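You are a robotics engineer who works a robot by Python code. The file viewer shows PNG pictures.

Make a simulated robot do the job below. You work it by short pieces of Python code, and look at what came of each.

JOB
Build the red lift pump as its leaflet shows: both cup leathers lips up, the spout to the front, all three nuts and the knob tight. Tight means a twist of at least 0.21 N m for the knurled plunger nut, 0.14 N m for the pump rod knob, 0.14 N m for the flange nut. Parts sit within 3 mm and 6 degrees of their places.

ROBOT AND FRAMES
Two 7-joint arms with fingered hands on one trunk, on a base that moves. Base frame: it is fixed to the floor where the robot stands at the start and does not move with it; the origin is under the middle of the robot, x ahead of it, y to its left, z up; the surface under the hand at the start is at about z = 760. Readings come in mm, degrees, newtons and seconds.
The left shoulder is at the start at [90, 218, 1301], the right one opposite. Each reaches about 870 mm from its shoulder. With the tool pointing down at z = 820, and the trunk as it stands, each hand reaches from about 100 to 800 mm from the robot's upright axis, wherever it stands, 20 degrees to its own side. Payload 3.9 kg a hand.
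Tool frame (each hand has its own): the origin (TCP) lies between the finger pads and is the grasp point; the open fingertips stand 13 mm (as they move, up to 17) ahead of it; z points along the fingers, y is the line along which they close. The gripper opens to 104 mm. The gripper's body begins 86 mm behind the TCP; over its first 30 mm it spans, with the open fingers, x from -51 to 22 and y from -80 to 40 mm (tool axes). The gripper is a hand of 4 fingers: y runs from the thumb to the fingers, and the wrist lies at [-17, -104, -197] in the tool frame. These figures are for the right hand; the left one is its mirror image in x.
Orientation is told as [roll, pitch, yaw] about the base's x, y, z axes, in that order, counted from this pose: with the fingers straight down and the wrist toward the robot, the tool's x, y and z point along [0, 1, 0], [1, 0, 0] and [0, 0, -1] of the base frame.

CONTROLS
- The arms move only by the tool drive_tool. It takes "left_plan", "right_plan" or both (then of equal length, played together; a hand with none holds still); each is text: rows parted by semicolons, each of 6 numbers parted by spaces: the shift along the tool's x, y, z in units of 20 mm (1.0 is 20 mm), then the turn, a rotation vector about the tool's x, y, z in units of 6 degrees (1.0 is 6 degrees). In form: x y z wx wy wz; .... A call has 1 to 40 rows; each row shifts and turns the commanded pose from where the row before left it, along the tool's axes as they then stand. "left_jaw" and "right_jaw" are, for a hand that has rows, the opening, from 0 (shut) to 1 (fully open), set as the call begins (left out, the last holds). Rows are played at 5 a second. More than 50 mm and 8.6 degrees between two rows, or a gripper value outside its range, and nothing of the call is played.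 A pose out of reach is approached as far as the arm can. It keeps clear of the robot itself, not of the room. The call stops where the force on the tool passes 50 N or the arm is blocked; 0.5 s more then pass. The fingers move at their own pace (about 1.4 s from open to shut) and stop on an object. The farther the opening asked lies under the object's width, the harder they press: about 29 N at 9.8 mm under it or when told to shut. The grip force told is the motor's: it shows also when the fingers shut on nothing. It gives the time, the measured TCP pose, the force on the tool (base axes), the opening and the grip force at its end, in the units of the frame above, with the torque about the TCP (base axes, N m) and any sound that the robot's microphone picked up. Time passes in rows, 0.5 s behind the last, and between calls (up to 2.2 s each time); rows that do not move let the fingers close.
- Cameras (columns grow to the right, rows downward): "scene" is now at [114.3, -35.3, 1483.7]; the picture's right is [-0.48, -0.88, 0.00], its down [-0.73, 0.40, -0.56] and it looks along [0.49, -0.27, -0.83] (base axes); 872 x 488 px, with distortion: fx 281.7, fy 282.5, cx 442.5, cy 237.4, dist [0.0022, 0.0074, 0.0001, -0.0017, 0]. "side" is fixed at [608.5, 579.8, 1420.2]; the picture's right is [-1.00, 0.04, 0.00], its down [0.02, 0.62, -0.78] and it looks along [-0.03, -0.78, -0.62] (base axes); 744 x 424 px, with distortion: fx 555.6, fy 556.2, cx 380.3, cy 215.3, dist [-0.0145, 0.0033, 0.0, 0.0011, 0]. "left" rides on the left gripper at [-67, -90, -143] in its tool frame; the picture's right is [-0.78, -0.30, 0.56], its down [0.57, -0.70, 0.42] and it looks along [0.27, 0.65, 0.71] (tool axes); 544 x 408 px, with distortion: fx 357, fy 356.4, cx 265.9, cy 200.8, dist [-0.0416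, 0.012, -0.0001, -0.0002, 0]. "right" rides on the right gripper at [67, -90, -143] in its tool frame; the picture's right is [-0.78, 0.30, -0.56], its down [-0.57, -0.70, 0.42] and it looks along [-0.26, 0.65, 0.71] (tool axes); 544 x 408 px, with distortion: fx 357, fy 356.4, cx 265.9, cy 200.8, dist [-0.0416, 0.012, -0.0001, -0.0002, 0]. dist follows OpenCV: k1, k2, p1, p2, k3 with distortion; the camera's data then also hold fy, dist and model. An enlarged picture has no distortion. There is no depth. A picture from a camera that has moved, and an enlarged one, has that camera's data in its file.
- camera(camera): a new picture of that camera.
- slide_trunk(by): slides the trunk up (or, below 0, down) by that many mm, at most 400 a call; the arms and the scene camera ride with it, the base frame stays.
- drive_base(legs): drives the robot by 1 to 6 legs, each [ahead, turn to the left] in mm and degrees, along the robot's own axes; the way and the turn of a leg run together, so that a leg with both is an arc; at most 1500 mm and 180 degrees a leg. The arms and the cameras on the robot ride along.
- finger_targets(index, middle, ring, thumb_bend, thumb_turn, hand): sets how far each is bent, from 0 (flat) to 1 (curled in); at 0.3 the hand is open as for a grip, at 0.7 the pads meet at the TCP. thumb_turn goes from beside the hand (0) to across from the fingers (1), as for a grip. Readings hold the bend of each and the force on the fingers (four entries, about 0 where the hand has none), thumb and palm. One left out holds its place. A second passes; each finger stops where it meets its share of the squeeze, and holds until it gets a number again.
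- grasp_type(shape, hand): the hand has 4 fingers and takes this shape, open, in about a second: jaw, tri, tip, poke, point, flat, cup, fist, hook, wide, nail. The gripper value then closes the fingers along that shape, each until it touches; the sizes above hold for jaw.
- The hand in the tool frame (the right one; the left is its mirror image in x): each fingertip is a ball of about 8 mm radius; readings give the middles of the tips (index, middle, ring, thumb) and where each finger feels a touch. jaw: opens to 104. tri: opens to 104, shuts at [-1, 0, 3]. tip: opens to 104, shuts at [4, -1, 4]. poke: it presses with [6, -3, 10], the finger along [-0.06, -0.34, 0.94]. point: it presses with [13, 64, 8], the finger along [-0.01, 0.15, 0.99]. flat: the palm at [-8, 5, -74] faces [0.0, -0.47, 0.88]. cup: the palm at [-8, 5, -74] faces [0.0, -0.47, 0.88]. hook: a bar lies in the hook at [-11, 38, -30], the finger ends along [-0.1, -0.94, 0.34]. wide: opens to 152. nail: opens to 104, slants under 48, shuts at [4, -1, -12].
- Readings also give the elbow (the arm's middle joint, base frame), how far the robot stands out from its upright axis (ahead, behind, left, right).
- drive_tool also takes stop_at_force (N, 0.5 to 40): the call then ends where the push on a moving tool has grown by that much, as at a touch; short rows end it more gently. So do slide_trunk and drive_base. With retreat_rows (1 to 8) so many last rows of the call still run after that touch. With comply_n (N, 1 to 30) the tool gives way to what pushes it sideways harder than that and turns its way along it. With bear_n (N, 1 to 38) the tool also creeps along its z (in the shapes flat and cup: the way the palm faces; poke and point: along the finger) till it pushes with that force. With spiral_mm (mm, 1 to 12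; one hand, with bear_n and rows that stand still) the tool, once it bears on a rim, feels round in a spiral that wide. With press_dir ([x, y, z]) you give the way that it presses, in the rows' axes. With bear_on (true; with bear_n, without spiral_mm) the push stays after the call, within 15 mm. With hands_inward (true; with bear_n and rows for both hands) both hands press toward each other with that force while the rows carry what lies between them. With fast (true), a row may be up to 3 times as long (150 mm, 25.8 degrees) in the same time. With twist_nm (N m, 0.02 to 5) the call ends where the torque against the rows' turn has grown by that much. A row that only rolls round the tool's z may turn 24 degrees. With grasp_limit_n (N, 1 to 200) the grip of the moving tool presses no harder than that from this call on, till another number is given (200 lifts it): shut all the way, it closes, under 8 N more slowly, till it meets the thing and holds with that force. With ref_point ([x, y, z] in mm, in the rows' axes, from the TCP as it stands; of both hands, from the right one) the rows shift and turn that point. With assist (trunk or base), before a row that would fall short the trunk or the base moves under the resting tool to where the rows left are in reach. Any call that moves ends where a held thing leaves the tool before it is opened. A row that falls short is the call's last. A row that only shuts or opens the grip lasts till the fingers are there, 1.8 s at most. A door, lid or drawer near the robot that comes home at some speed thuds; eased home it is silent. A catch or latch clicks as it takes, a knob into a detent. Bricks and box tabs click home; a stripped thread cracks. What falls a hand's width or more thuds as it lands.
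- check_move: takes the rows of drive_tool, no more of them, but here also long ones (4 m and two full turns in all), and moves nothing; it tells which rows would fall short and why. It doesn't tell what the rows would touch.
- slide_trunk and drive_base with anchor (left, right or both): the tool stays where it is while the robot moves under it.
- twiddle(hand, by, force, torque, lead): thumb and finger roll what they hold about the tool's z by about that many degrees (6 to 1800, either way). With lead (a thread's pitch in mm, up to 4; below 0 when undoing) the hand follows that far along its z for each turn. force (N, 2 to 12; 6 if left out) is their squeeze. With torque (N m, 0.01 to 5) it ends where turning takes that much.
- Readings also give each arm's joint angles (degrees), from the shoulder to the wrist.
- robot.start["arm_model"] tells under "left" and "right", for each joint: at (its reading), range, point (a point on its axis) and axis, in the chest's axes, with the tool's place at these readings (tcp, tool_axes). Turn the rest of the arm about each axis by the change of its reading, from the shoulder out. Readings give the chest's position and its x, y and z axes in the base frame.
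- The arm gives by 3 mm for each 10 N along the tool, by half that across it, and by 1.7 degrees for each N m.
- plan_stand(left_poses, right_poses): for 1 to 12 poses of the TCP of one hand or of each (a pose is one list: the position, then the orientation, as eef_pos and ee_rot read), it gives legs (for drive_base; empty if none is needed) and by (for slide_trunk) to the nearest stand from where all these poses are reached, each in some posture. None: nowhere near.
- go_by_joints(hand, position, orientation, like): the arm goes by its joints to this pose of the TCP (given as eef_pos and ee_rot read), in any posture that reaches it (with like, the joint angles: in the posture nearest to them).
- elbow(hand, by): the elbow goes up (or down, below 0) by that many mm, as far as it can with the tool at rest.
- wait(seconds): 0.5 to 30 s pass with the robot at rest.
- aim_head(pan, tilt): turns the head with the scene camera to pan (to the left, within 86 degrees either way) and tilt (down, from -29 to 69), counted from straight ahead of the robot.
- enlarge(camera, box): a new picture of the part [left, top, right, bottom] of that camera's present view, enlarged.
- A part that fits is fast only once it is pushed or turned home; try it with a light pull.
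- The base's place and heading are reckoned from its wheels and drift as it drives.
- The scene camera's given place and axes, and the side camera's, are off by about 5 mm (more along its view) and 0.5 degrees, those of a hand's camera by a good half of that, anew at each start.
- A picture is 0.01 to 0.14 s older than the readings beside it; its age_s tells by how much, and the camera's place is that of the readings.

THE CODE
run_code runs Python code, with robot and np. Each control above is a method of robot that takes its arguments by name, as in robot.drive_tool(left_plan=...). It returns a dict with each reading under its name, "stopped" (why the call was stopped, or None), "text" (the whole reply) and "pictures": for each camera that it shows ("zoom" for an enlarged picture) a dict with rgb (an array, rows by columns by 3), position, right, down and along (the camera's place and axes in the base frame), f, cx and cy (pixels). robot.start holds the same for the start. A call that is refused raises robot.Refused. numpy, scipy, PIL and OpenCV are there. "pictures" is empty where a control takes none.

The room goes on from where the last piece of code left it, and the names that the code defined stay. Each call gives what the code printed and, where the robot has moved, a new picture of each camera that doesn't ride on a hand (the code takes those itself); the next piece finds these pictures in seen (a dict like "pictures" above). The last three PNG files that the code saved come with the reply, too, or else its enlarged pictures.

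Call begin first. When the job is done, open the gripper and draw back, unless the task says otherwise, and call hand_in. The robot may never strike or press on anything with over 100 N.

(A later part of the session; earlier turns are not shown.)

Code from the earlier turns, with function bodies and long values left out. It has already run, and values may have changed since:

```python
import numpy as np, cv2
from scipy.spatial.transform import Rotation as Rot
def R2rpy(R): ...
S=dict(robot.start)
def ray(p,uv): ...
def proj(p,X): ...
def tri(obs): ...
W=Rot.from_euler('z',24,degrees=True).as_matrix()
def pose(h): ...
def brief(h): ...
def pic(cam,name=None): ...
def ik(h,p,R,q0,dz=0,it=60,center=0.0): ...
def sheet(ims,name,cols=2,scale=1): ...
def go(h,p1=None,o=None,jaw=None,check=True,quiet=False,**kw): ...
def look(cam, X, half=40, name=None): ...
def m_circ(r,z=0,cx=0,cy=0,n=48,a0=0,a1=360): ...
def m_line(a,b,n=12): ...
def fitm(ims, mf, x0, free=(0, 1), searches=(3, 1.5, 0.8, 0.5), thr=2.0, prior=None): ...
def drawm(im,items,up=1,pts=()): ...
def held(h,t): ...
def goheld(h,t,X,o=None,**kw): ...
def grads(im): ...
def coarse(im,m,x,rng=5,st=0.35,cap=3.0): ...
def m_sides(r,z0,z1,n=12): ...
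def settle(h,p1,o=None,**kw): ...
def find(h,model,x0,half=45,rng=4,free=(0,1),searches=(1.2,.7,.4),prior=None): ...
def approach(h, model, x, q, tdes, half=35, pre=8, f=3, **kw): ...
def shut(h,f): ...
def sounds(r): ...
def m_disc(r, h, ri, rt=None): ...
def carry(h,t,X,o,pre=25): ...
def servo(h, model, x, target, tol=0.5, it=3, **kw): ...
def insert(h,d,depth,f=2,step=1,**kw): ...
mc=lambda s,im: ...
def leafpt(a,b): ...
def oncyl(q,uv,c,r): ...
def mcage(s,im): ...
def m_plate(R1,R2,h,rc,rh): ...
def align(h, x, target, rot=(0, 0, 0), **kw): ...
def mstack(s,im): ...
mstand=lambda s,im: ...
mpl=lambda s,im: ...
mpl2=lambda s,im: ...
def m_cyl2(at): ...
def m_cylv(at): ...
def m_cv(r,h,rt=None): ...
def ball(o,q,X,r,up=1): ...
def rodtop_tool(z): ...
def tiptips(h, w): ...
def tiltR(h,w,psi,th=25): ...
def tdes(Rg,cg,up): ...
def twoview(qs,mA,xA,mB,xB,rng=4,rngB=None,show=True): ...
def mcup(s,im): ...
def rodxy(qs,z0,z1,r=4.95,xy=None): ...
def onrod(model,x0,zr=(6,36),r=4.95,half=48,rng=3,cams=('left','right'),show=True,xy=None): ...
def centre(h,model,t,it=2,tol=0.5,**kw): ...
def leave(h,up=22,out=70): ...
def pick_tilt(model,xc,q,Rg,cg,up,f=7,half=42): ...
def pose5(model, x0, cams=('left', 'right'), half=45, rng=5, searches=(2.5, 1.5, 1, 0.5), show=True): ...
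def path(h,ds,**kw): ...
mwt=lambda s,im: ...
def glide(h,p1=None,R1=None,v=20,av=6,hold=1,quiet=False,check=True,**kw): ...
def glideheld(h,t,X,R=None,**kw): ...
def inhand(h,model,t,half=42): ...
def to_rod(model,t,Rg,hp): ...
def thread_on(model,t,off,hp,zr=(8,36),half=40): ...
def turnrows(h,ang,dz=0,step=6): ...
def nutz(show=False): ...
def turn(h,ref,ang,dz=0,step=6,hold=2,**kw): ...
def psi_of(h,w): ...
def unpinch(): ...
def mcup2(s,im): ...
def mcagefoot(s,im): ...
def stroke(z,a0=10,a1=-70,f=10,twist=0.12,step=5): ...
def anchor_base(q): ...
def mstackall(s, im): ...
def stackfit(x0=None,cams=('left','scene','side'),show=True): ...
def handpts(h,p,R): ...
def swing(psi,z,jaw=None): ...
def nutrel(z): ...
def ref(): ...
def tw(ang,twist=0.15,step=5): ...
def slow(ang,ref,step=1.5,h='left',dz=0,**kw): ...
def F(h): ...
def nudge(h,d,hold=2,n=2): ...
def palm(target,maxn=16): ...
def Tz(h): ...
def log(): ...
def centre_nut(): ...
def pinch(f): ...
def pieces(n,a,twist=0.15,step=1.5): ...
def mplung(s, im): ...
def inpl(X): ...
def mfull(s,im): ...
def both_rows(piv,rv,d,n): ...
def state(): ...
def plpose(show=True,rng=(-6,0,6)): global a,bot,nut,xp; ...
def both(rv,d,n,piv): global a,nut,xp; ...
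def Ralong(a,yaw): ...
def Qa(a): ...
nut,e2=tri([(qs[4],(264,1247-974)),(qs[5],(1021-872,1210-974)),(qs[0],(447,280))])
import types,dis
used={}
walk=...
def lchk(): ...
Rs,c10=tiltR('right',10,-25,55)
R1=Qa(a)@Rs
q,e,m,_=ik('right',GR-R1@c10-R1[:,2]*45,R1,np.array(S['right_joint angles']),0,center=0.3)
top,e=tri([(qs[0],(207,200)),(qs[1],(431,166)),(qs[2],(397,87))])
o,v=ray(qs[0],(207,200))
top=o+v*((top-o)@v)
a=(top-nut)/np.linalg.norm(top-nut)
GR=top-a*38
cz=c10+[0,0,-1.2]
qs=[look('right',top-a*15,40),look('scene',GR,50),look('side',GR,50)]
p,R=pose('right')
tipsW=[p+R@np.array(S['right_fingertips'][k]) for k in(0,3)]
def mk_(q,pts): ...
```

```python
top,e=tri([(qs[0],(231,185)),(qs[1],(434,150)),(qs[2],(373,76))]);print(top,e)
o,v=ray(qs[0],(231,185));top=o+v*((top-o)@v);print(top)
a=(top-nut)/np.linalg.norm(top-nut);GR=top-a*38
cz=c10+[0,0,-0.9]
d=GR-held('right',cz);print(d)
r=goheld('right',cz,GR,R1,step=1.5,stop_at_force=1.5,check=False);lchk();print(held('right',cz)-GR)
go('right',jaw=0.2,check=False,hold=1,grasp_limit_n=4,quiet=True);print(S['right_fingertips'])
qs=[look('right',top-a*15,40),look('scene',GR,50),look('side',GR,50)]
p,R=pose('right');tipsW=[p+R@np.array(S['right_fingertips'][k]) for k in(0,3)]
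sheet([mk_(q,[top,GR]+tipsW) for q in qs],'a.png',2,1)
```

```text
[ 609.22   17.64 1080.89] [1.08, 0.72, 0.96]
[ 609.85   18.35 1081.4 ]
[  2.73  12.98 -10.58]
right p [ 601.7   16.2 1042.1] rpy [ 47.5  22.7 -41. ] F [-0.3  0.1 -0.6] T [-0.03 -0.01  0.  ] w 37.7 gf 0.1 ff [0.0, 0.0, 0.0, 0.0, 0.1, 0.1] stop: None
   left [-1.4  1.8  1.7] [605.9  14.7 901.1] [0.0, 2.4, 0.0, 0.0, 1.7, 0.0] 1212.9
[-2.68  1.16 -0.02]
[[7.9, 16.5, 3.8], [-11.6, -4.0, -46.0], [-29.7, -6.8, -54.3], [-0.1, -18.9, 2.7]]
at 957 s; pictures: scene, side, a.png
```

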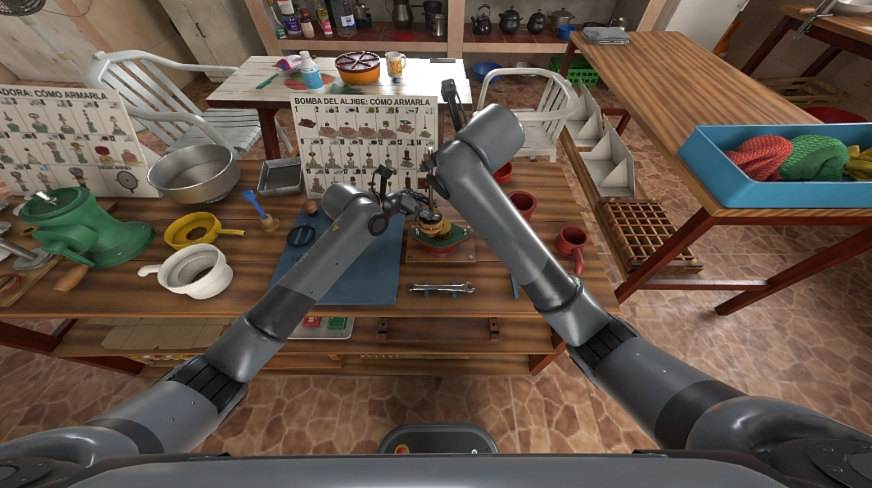

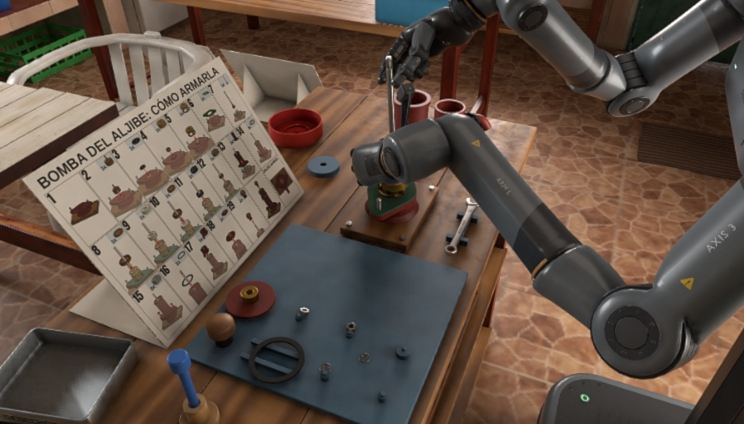

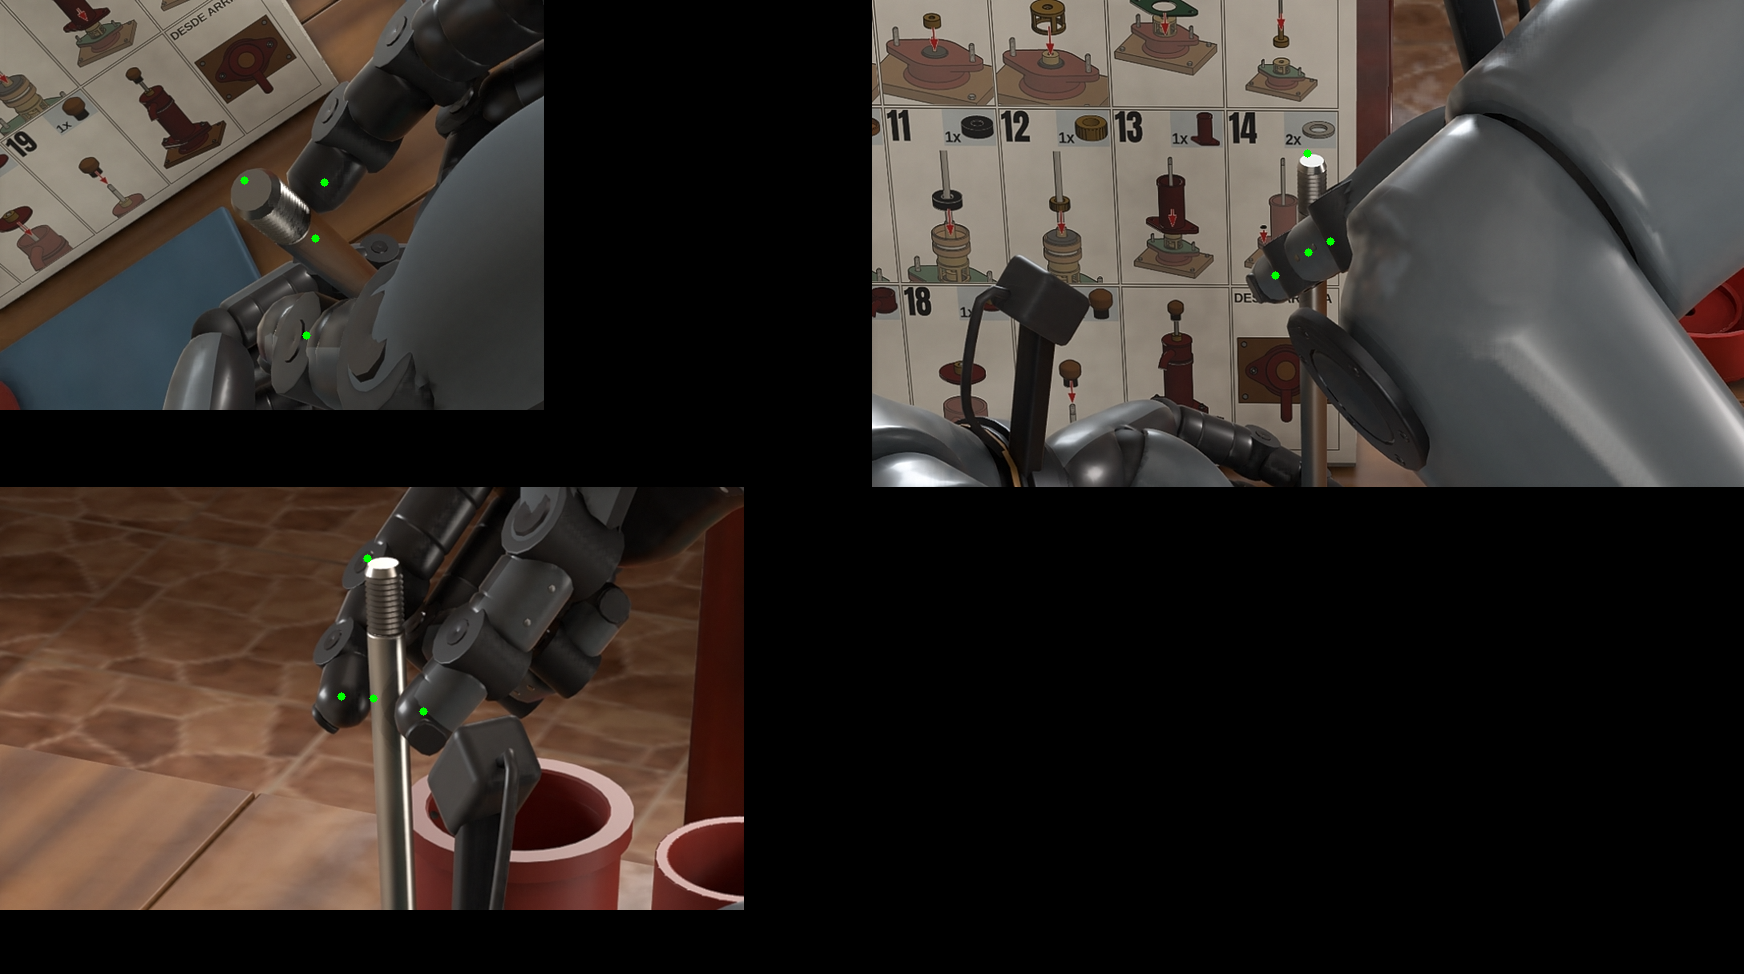

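```python
top,e=tri([(qs[0],(256,192)),(qs[1],(439,161)),(qs[2],(382,77))]);print(top,e)
o,v=ray(qs[0],(256,192));top=(top+o+v*((top-o)@v))/2
a=(top-nut)/np.linalg.norm(top-nut)
p,R=pose('right');c=p+R@cz;E=R@np.array([0.3,0.95,0.03]);E-=a*(E@a);E/=np.linalg.norm(E);N=np.cross(a,E)
d=top-c;print('rod from pinch along E',d@E,'along n',d@N,'N',N)
nudge('right',np.clip(d@E,-3,3)*E+np.clip(d@N,-3,3)*N,hold=1,n=2)
r=go('right',jaw=0.0,check=False,grasp_limit_n=5,hold=1);print(S['right_fingertips'],S['right_touch']);lchk()
at=R.T@a;ft=np.array(S['right_fingertips'])[[0,3]];e_=ft[0]-ft[1];e_/=np.linalg.norm(e_);nt=np.cross(at,e_)
print('sep',np.linalg.norm(ft[0]-ft[1]),'touch offsets n',[None if S['right_touch'][k] is None else round((np.array(S['right_touch'][k])-np.array(S['right_fingertips'][k]))@nt,1) for k in (0,3)])
qs=[look('right',top-a*15,40),look('scene',GR,50),look('side',GR,50)]
p,R=pose('right');tipsW=[p+R@np.array(S['right_fingertips'][k]) for k in(0,3)];c=(tipsW[0]+tipsW[1])/2
sheet([mk_(q,[c+a*38,c]+tipsW) for q in qs],'a.png',2,1)
```

```text
[ 606.59   17.32 1080.61] [0.52, 0.31, 0.6]
rod from pinch along E 0.999498613262426 along n -1.3655609635444967 N [ 0.46  0.89 -0.01]
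right p [ 603.4   15.1 1040.2] rpy [ 47.5  22.7 -41. ] F [-0.6  0.2 -0.6] T [0.01 0.02 0.02] w 0.0 gf 4.7 ff [0.1, 0.1, 0.0, 0.1, 0.0, 0.0] stop: None
[[6.2, -3.6, 2.2], [-11.3, -4.2, -49.1], [-31.5, -6.9, -56.8], [-2.0, -7.6, 1.9]] [None, None, None, [5.0, -25.5, 6.2]]
   left [-0.7  1.9  1.2] [606.1  14.7 900.7] [0.1, 1.2, 1.4, 0.1, 1.2, 0.1] 1212.8
sep 9.128526715741154 touch offsets n [None, np.float64(14.9)]
at 959 s; pictures: scene, side, a.png
```

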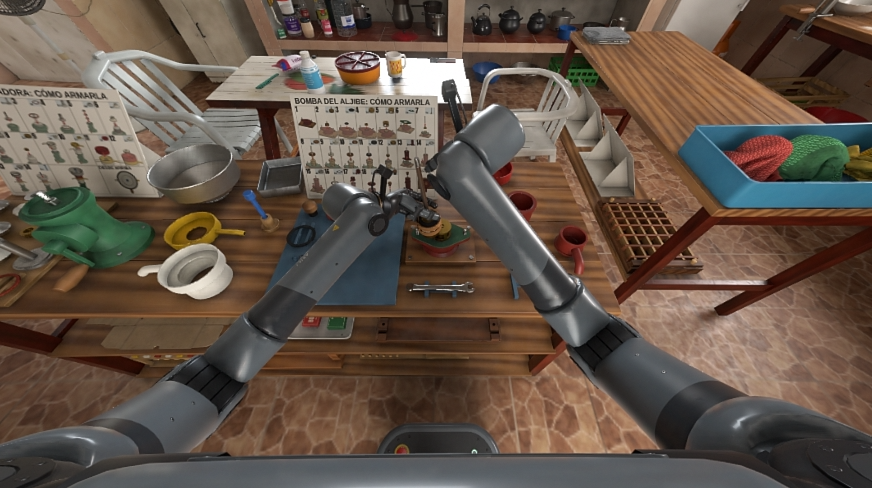

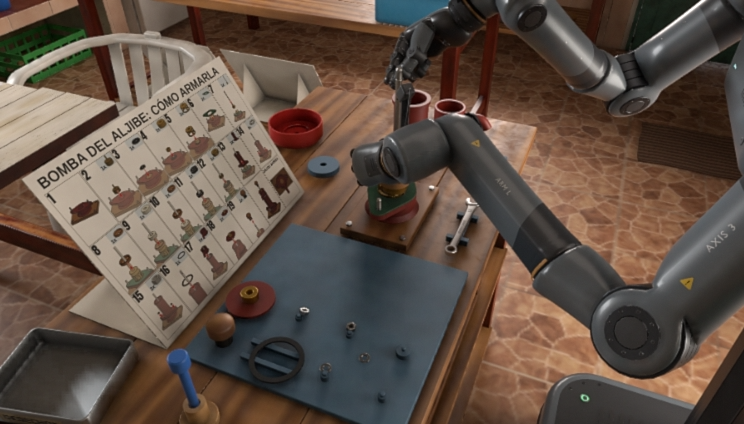

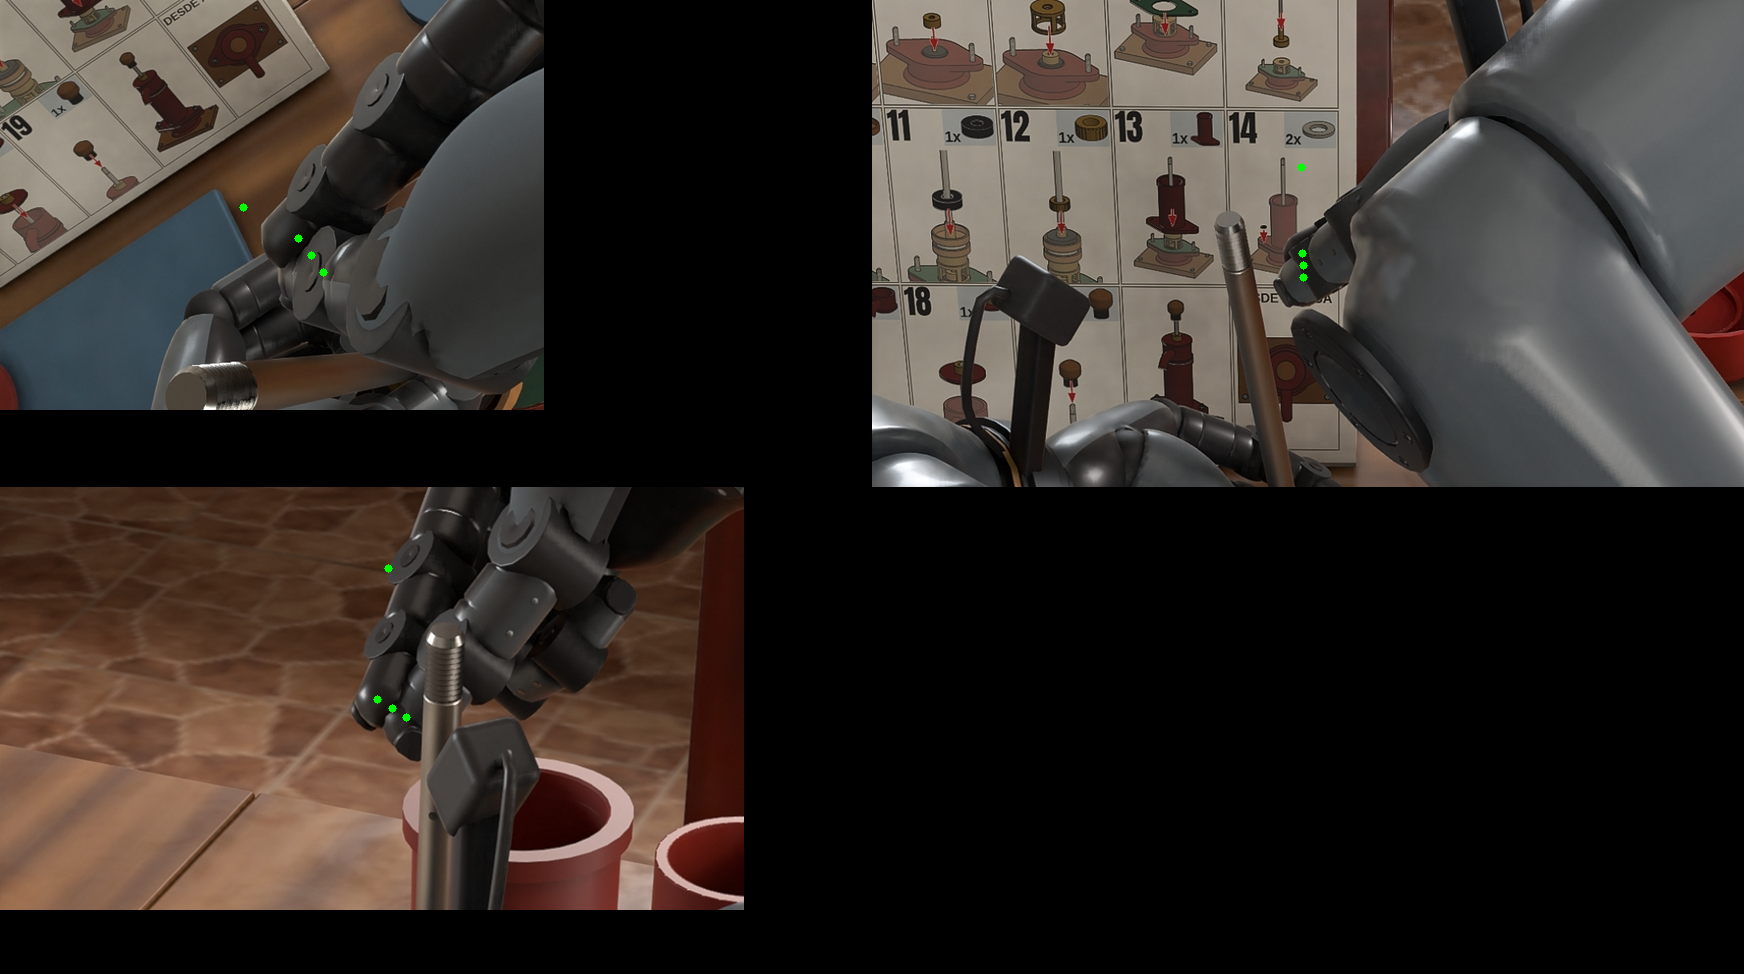

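```python
top,e=tri([(qs[0],(186,389)),(qs[1],(356,222)),(qs[2],(446,144))]);print(top,e)
a=(top-nut)/np.linalg.norm(top-nut)
c=np.array([600,25,860.])
q2=[look('scene',c,50),look('side',c-[0,0,30],40),pic('left'),look('scene',top,50),look('side',top,50),look('right',top,40)]
sheet([mk_(q,[top]) for q in q2],'a.png',2,1);print(S['left_touch'],S['left_finger forces'])
```

```text
[ 580.16   43.39 1077.04] [2.12, 0.8, 1.5]
[None, [11.4, -2.9, -24.5], [29.8, 3.6, -30.2], [3.4, -26.9, -4.7]] [0.1, 1.2, 1.4, 0.1, 1.2, 0.1]
at 959 s; pictures: a.png
```

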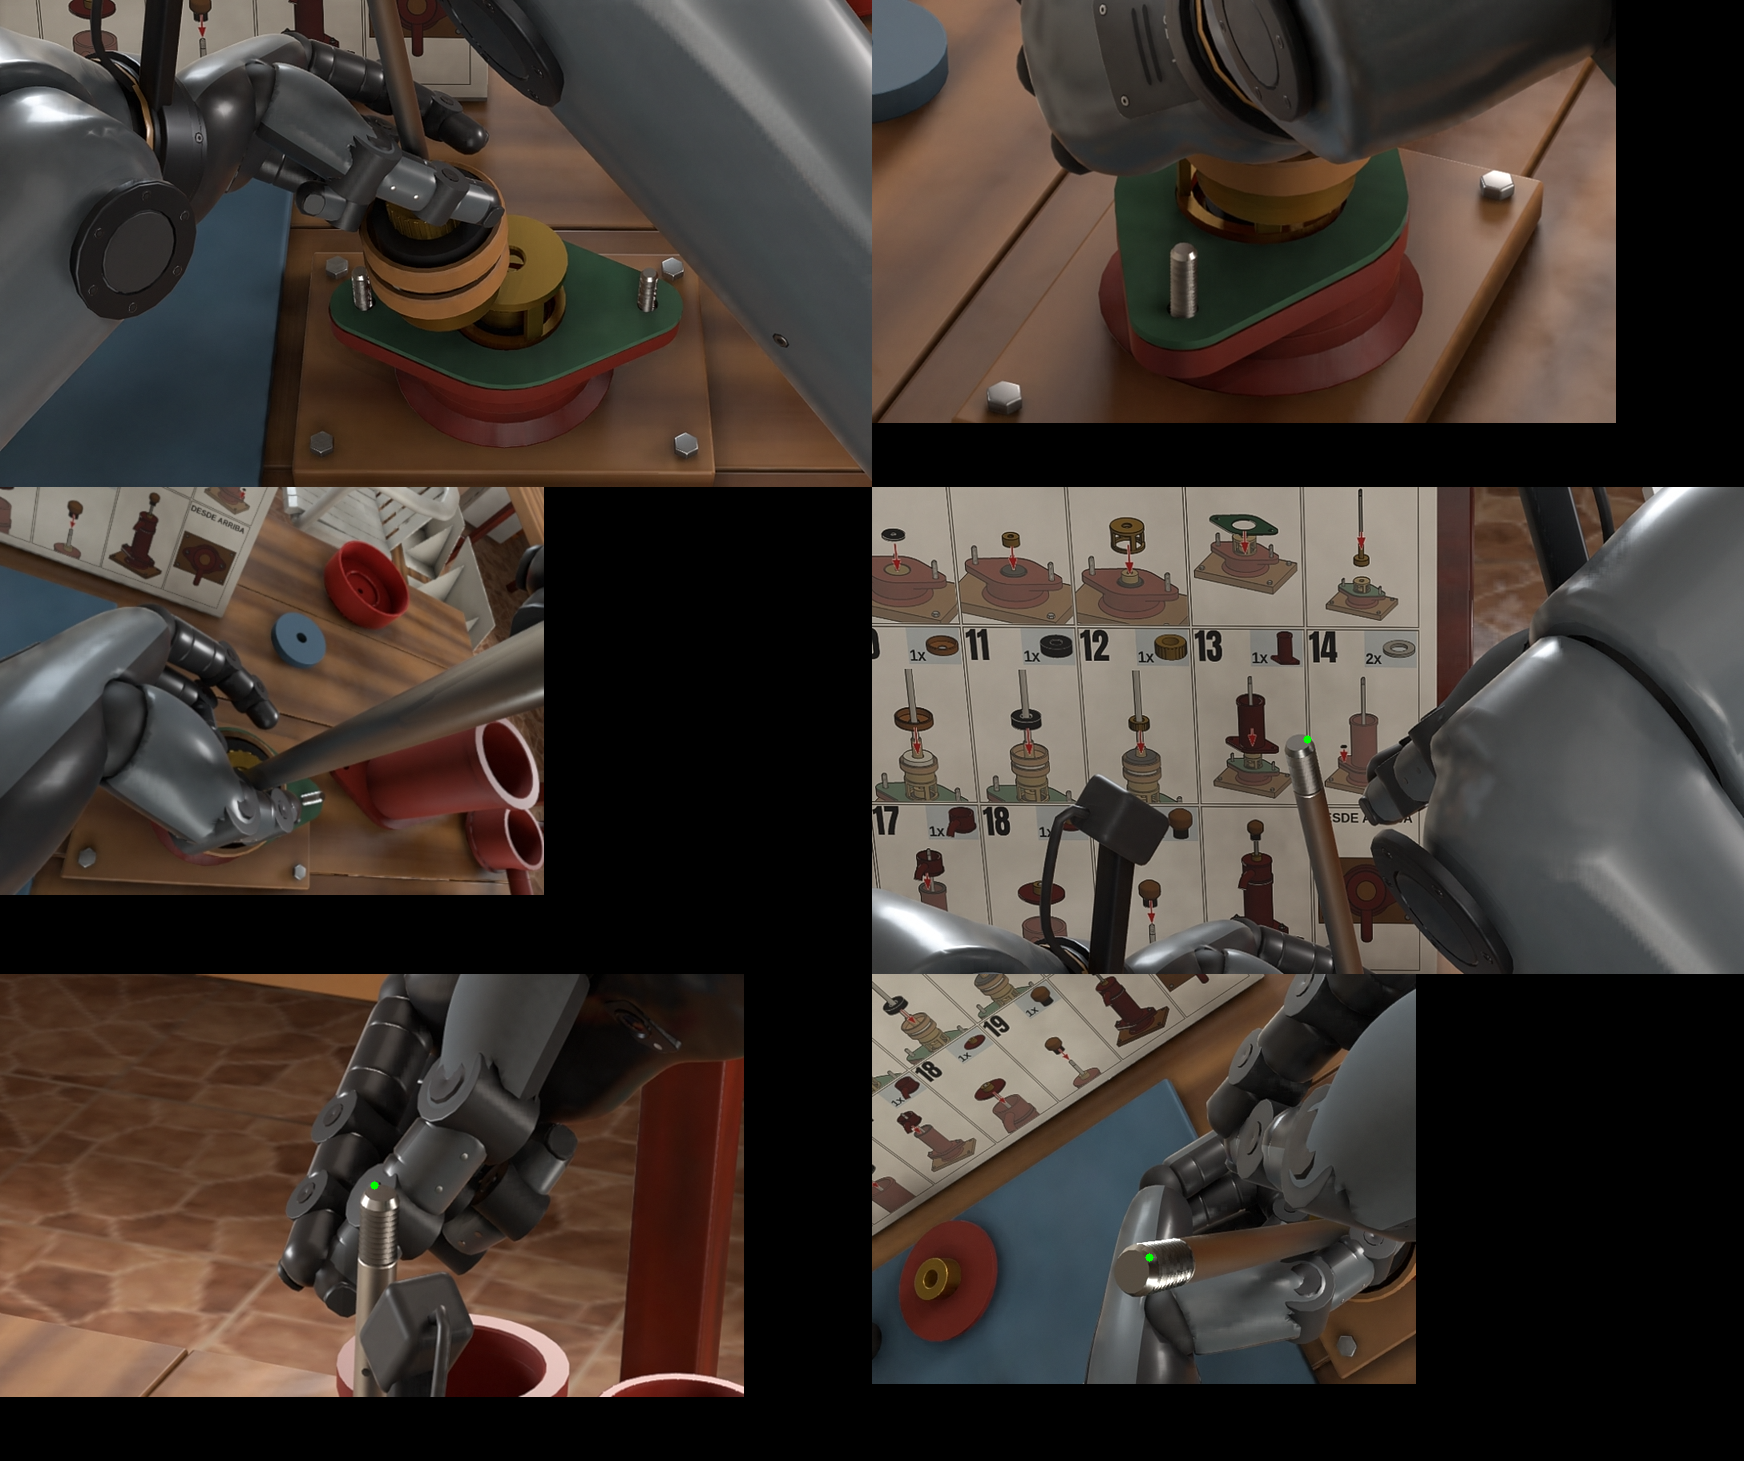

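```python
top,e=tri([(q2[5],(1133-872,1269-974)),(q2[3],(1297-872,744-487)),(q2[4],(379,1187-974))]);print(top,e)
a=(top-np.array([596,26,910]));a/=np.linalg.norm(a);GR=top-a*38
R1=Qa(a*0.5+[0,0,0.5])@Rs if False else Rs
E=R1@np.array([0.3,0.95,0.03]);E-=a*(E@a);E/=np.linalg.norm(E);N=np.cross(a,E);print(GR,E,N)
p,R=pose('right');glide('right',p-N*14,R,v=8,check=False,hold=0,quiet=True)
glideheld('right',cz,GR-N*24,R1,v=9,av=3,right_jaw=0.42);lchk();print(S['right_joint angles'],held('right',cz)-GR)
q2=[look('right',top-a*15,40),look('scene',top,50),look('side',top,50)]
sheet([mk_(q,[top]) for q in q2]+[look('scene',c,50)['rgb']],'a.png',2,1)
```

```text
[ 578.54   46.59 1077.78] [1.33, 1.07, 0.8]
[ 582.44   41.99 1040.26] [ 0.88 -0.45  0.15] [ 0.46  0.89 -0.06]
right p [ 567.7   15.3 1041.1] rpy [ 51.3  15.3 -39.5] F [ 0.1  0.5 -0.8] T [ 0.    0.   -0.03] w 42.3 gf 0.1 ff [0.0, 0.0, 0.0, 0.0, 0.0, 0.0] stop: None
   left [-0.8  1.4 -0.2] [606.3  15.  900.8] [0.1, 2.3, 1.0, 0.1, 2.1, 0.0] 1212.2
[24.4, 14.3, -37.5, 121.5, -0.5, -87.6, 114.1] [-11.86 -22.92   2.47]
at 962 s; pictures: scene, side, a.png
```

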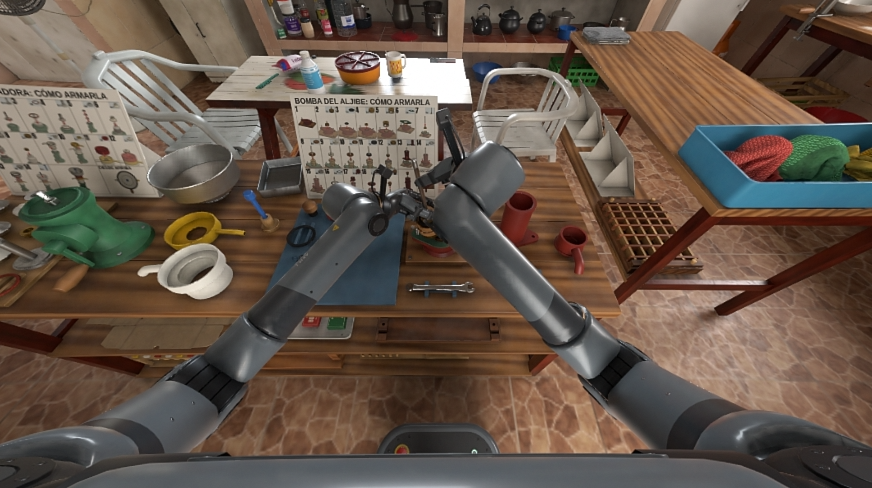

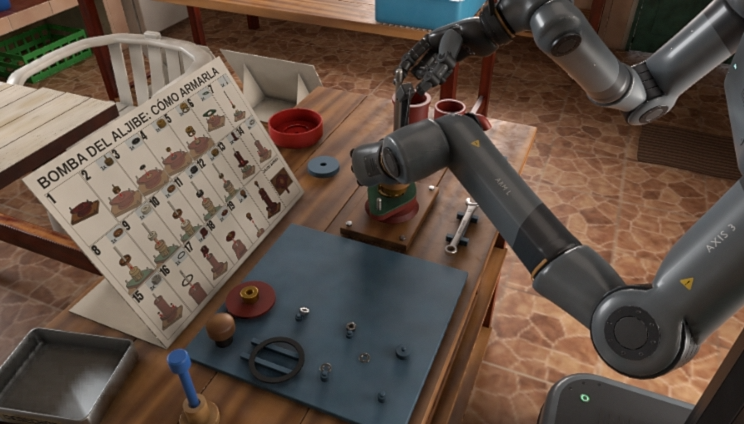

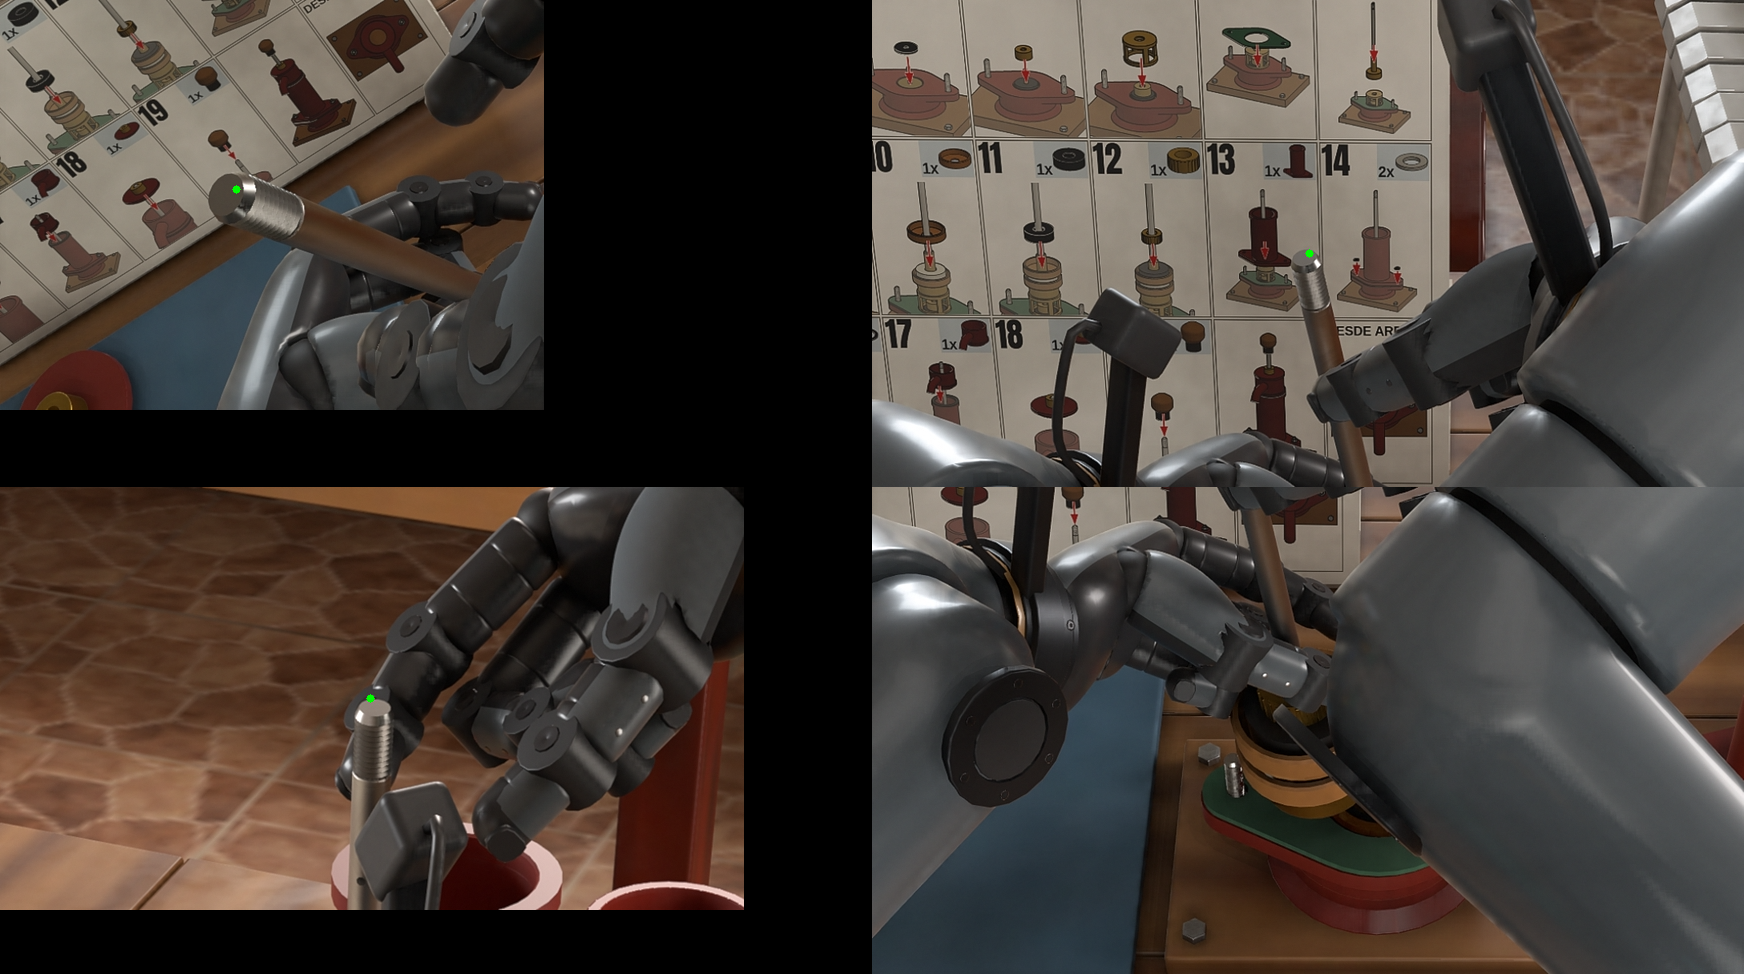

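```python
top,e=tri([(q2[0],(226,198)),(q2[1],(433,260)),(q2[2],(373,220))]);print(top,e)
o,v=ray(q2[0],(226,198));top=o+v*((top-o)@v)
a=(top-np.array([596,26,908]));a/=np.linalg.norm(a);GR=top-a*40
d=GR+N*1.2-held('right',cz);print(d)
p,R=pose('right');r=glide('right',p+d,R,v=6,check=False,hold=0,right_jaw=0.3,quiet=True);print(held('right',cz)-GR)
r=go('right',jaw=0.0,check=False,grasp_limit_n=10,hold=0);print(S['right_fingertips'],S['right_touch']);lchk()
def rodgrip():
    ft=np.array(S['right_fingertips'])[[0,3]];print('  sep %.1f'%np.linalg.norm(ft[0]-ft[1]),S['right_finger forces'],[l for l in S['text'].split('\n') if 'right_touch' in l],ft.tolist())
    p,R=pose('right');tipsW=[p+R@t for t in ft];c=(tipsW[0]+tipsW[1])/2
    qs=[look('right',c+a*15,35),look('scene',c,45),look('side',c,45)]
    return [mk_(q,[c+a*40,c]+tipsW) for q in qs]
sheet(rodgrip(),'a.png',2,1)
```

```text
[ 577.53   48.58 1076.83] [1.29, 0.82, 0.54]
[12.43 25.71 -4.57]
[ 0.86  0.6  -0.6 ]
right p [ 580.4   41.1 1035.7] rpy [ 51.4  15.4 -39.6] F [1.6 0.9 0. ] T [ 0.    0.   -0.01] w 5.5 gf 9.1 ff [3.5, 0.0, 0.0, 0.0, 2.9, 0.1] stop: None
[[6.5, 3.7, 2.9], [-10.4, -3.0, -48.4], [-29.9, -6.7, -56.7], [1.0, -10.5, 1.5]] [[4.4, 1.8, -3.4], None, None, [1.2, -3.9, -2.8]]
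   left [-2.2  0.   3.5] [606.1  14.7 902.5] [0.1, 0.1, 3.2, 0.1, 4.1, 0.0] 1212.3
  sep 15.3 [3.5, 0.0, 0.0, 0.0, 2.9, 0.1] ['right_touch: [[4.4, 1.8, -3.4], -, -, [1.2, -3.9, -2.8]]'] [[6.5, 3.7, 2.9], [1.0, -10.5, 1.5]]
at 966 s; pictures: scene, side, a.png
```

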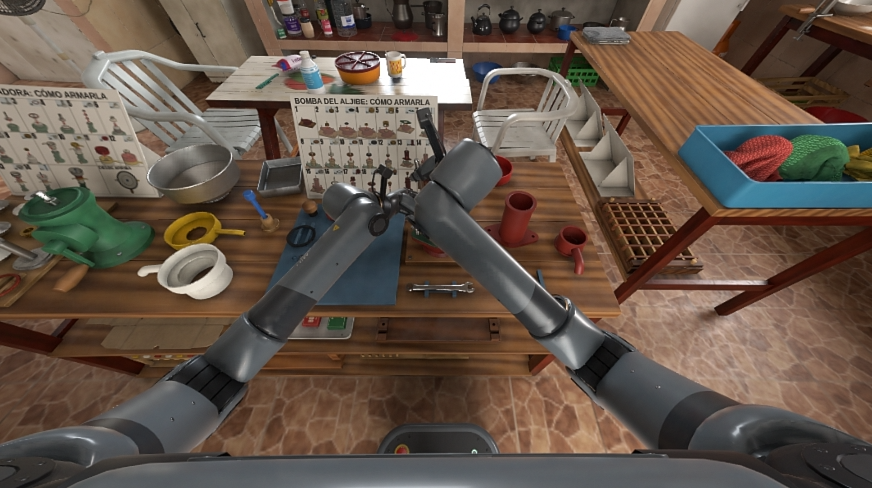

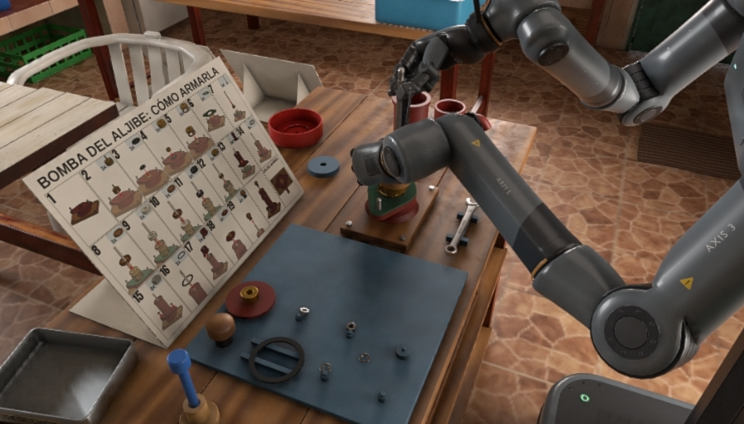

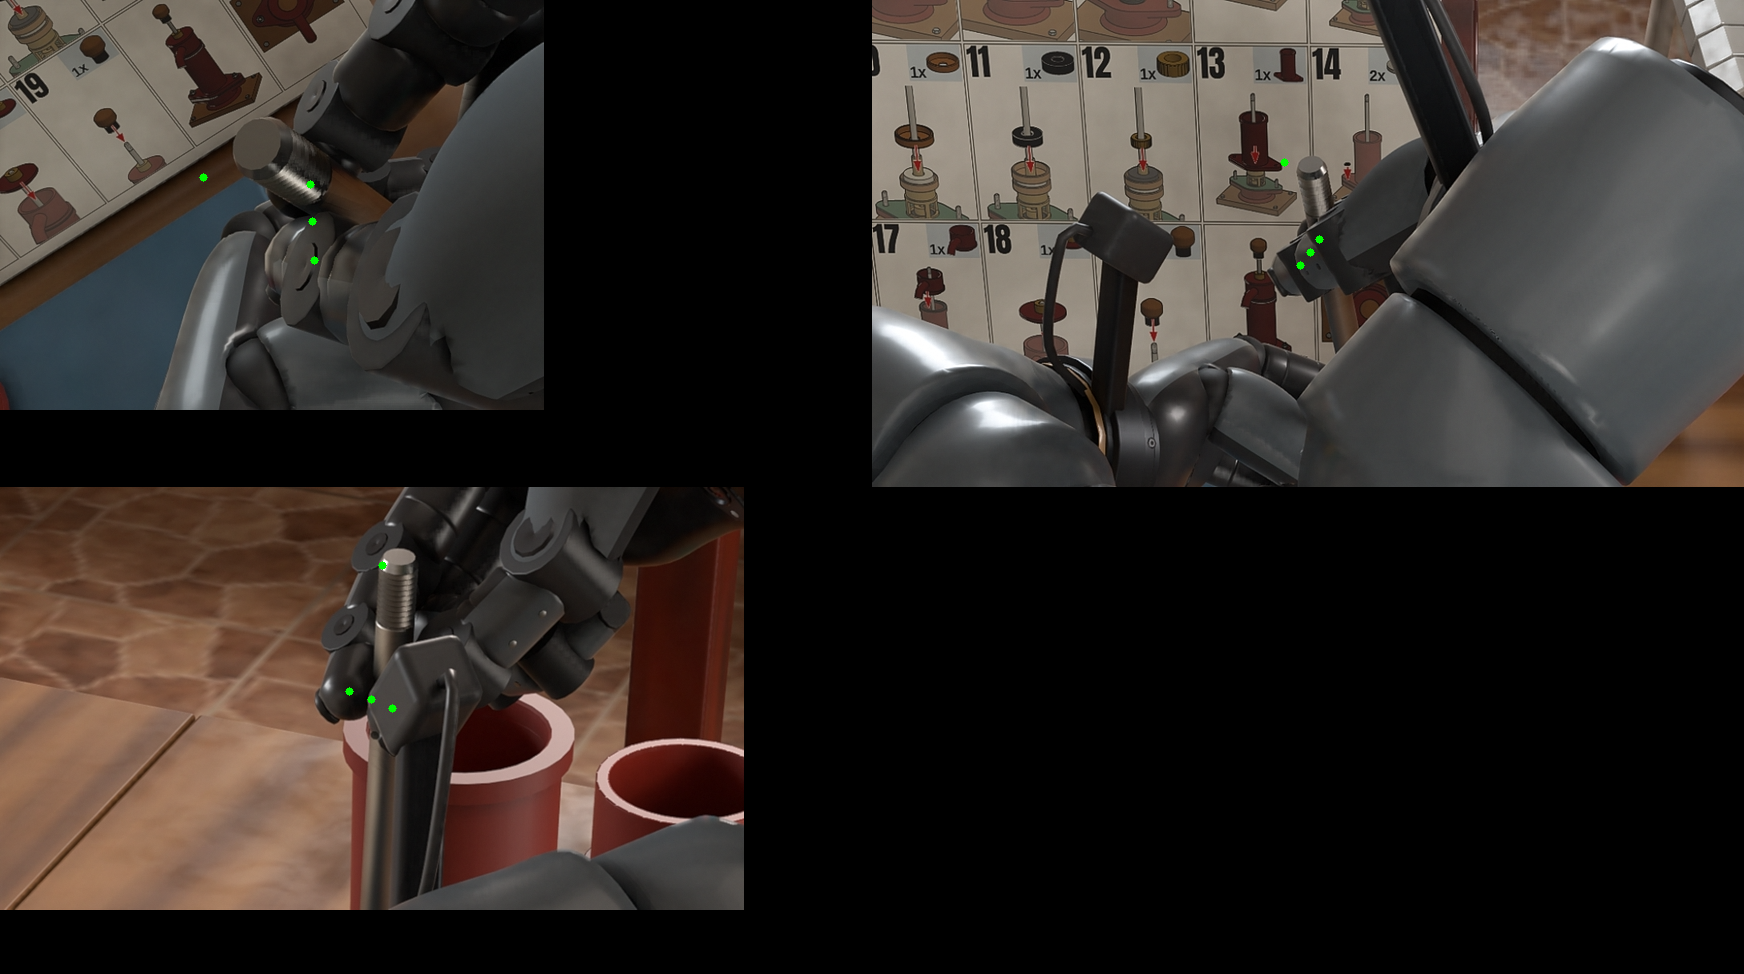

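```python
def rodfit(top0,a0,show=False):
    # rod top and direction from three cameras
    qq=[look('right',top0-a0*12,35),look('scene',top0-a0*12,45),look('side',top0-a0*12,45)]
    rv=np.degrees(Rot.from_matrix(Qa(a0)).as_rotvec());Rm=Qa(a0)
    def mp(s,im):
        out=[m_circ(4.0,0,n=24)];v=Rm.T@(im['position']-top0);an=np.arctan2(v[1],v[0])
        out.append(m_circ(5,-17.5,n=10,a0=np.degrees(an)-60,a1=np.degrees(an)+60))
        for c in(an+1.53,an-1.53): out.append(m_line([5*np.cos(c),5*np.sin(c),-3],[5*np.cos(c),5*np.sin(c),-28],12))
        return np.vstack(out)
    obs=[];ims=[]
    for q in qq:
        y=coarse(q,mp,np.r_[top0,rv],7,0.25);y,n,m=fitm([q],mp,y,free=(0,1),searches=(1,.5));obs.append((q,proj(q,y[:3])));ims.append(drawm(q,[(mp,y)]))
    t,e=tri(obs);o,v=ray(*obs[0]);t=o+v*((t-o)@v);rodfit.ims=ims;print('  rod top',t.round(1),e);return t
for k in range(7):
    f=nudge('right',N*1.6,hold=1,n=1);print(k,f.round(1),S['right_finger forces'],S['right_gripper_width'])
    if max(S['right_finger forces'])<0.6: break
lchk()
p,R=pose('right');t0=p+R@cz-N*9+a*40
top=rodfit(t0,a);a=(top-np.array([596,26,908]));a/=np.linalg.norm(a)
d=top-held('right',cz);print('E',d@E,'n',(d-a*(d@a))@N)
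sheet(rodfit.ims,'a.png',2,1)
```

```text
0 [-0.2  0.5 -0.2] [0.0, 0.1, 0.0, 0.0, 0.0, 0.1] 3.5
   left [-2.4  1.   2.1] [605.9  14.8 902.7] [0.0, 0.0, 2.5, 0.0, 4.4, 0.1] 1212.2
  rod top [ 575.7   42.5 1078.6] [0.88, 0.7, 0.72]
E -0.10255180812489083 n -9.002789205495867
at 967 s; pictures: scene, side, a.png
```

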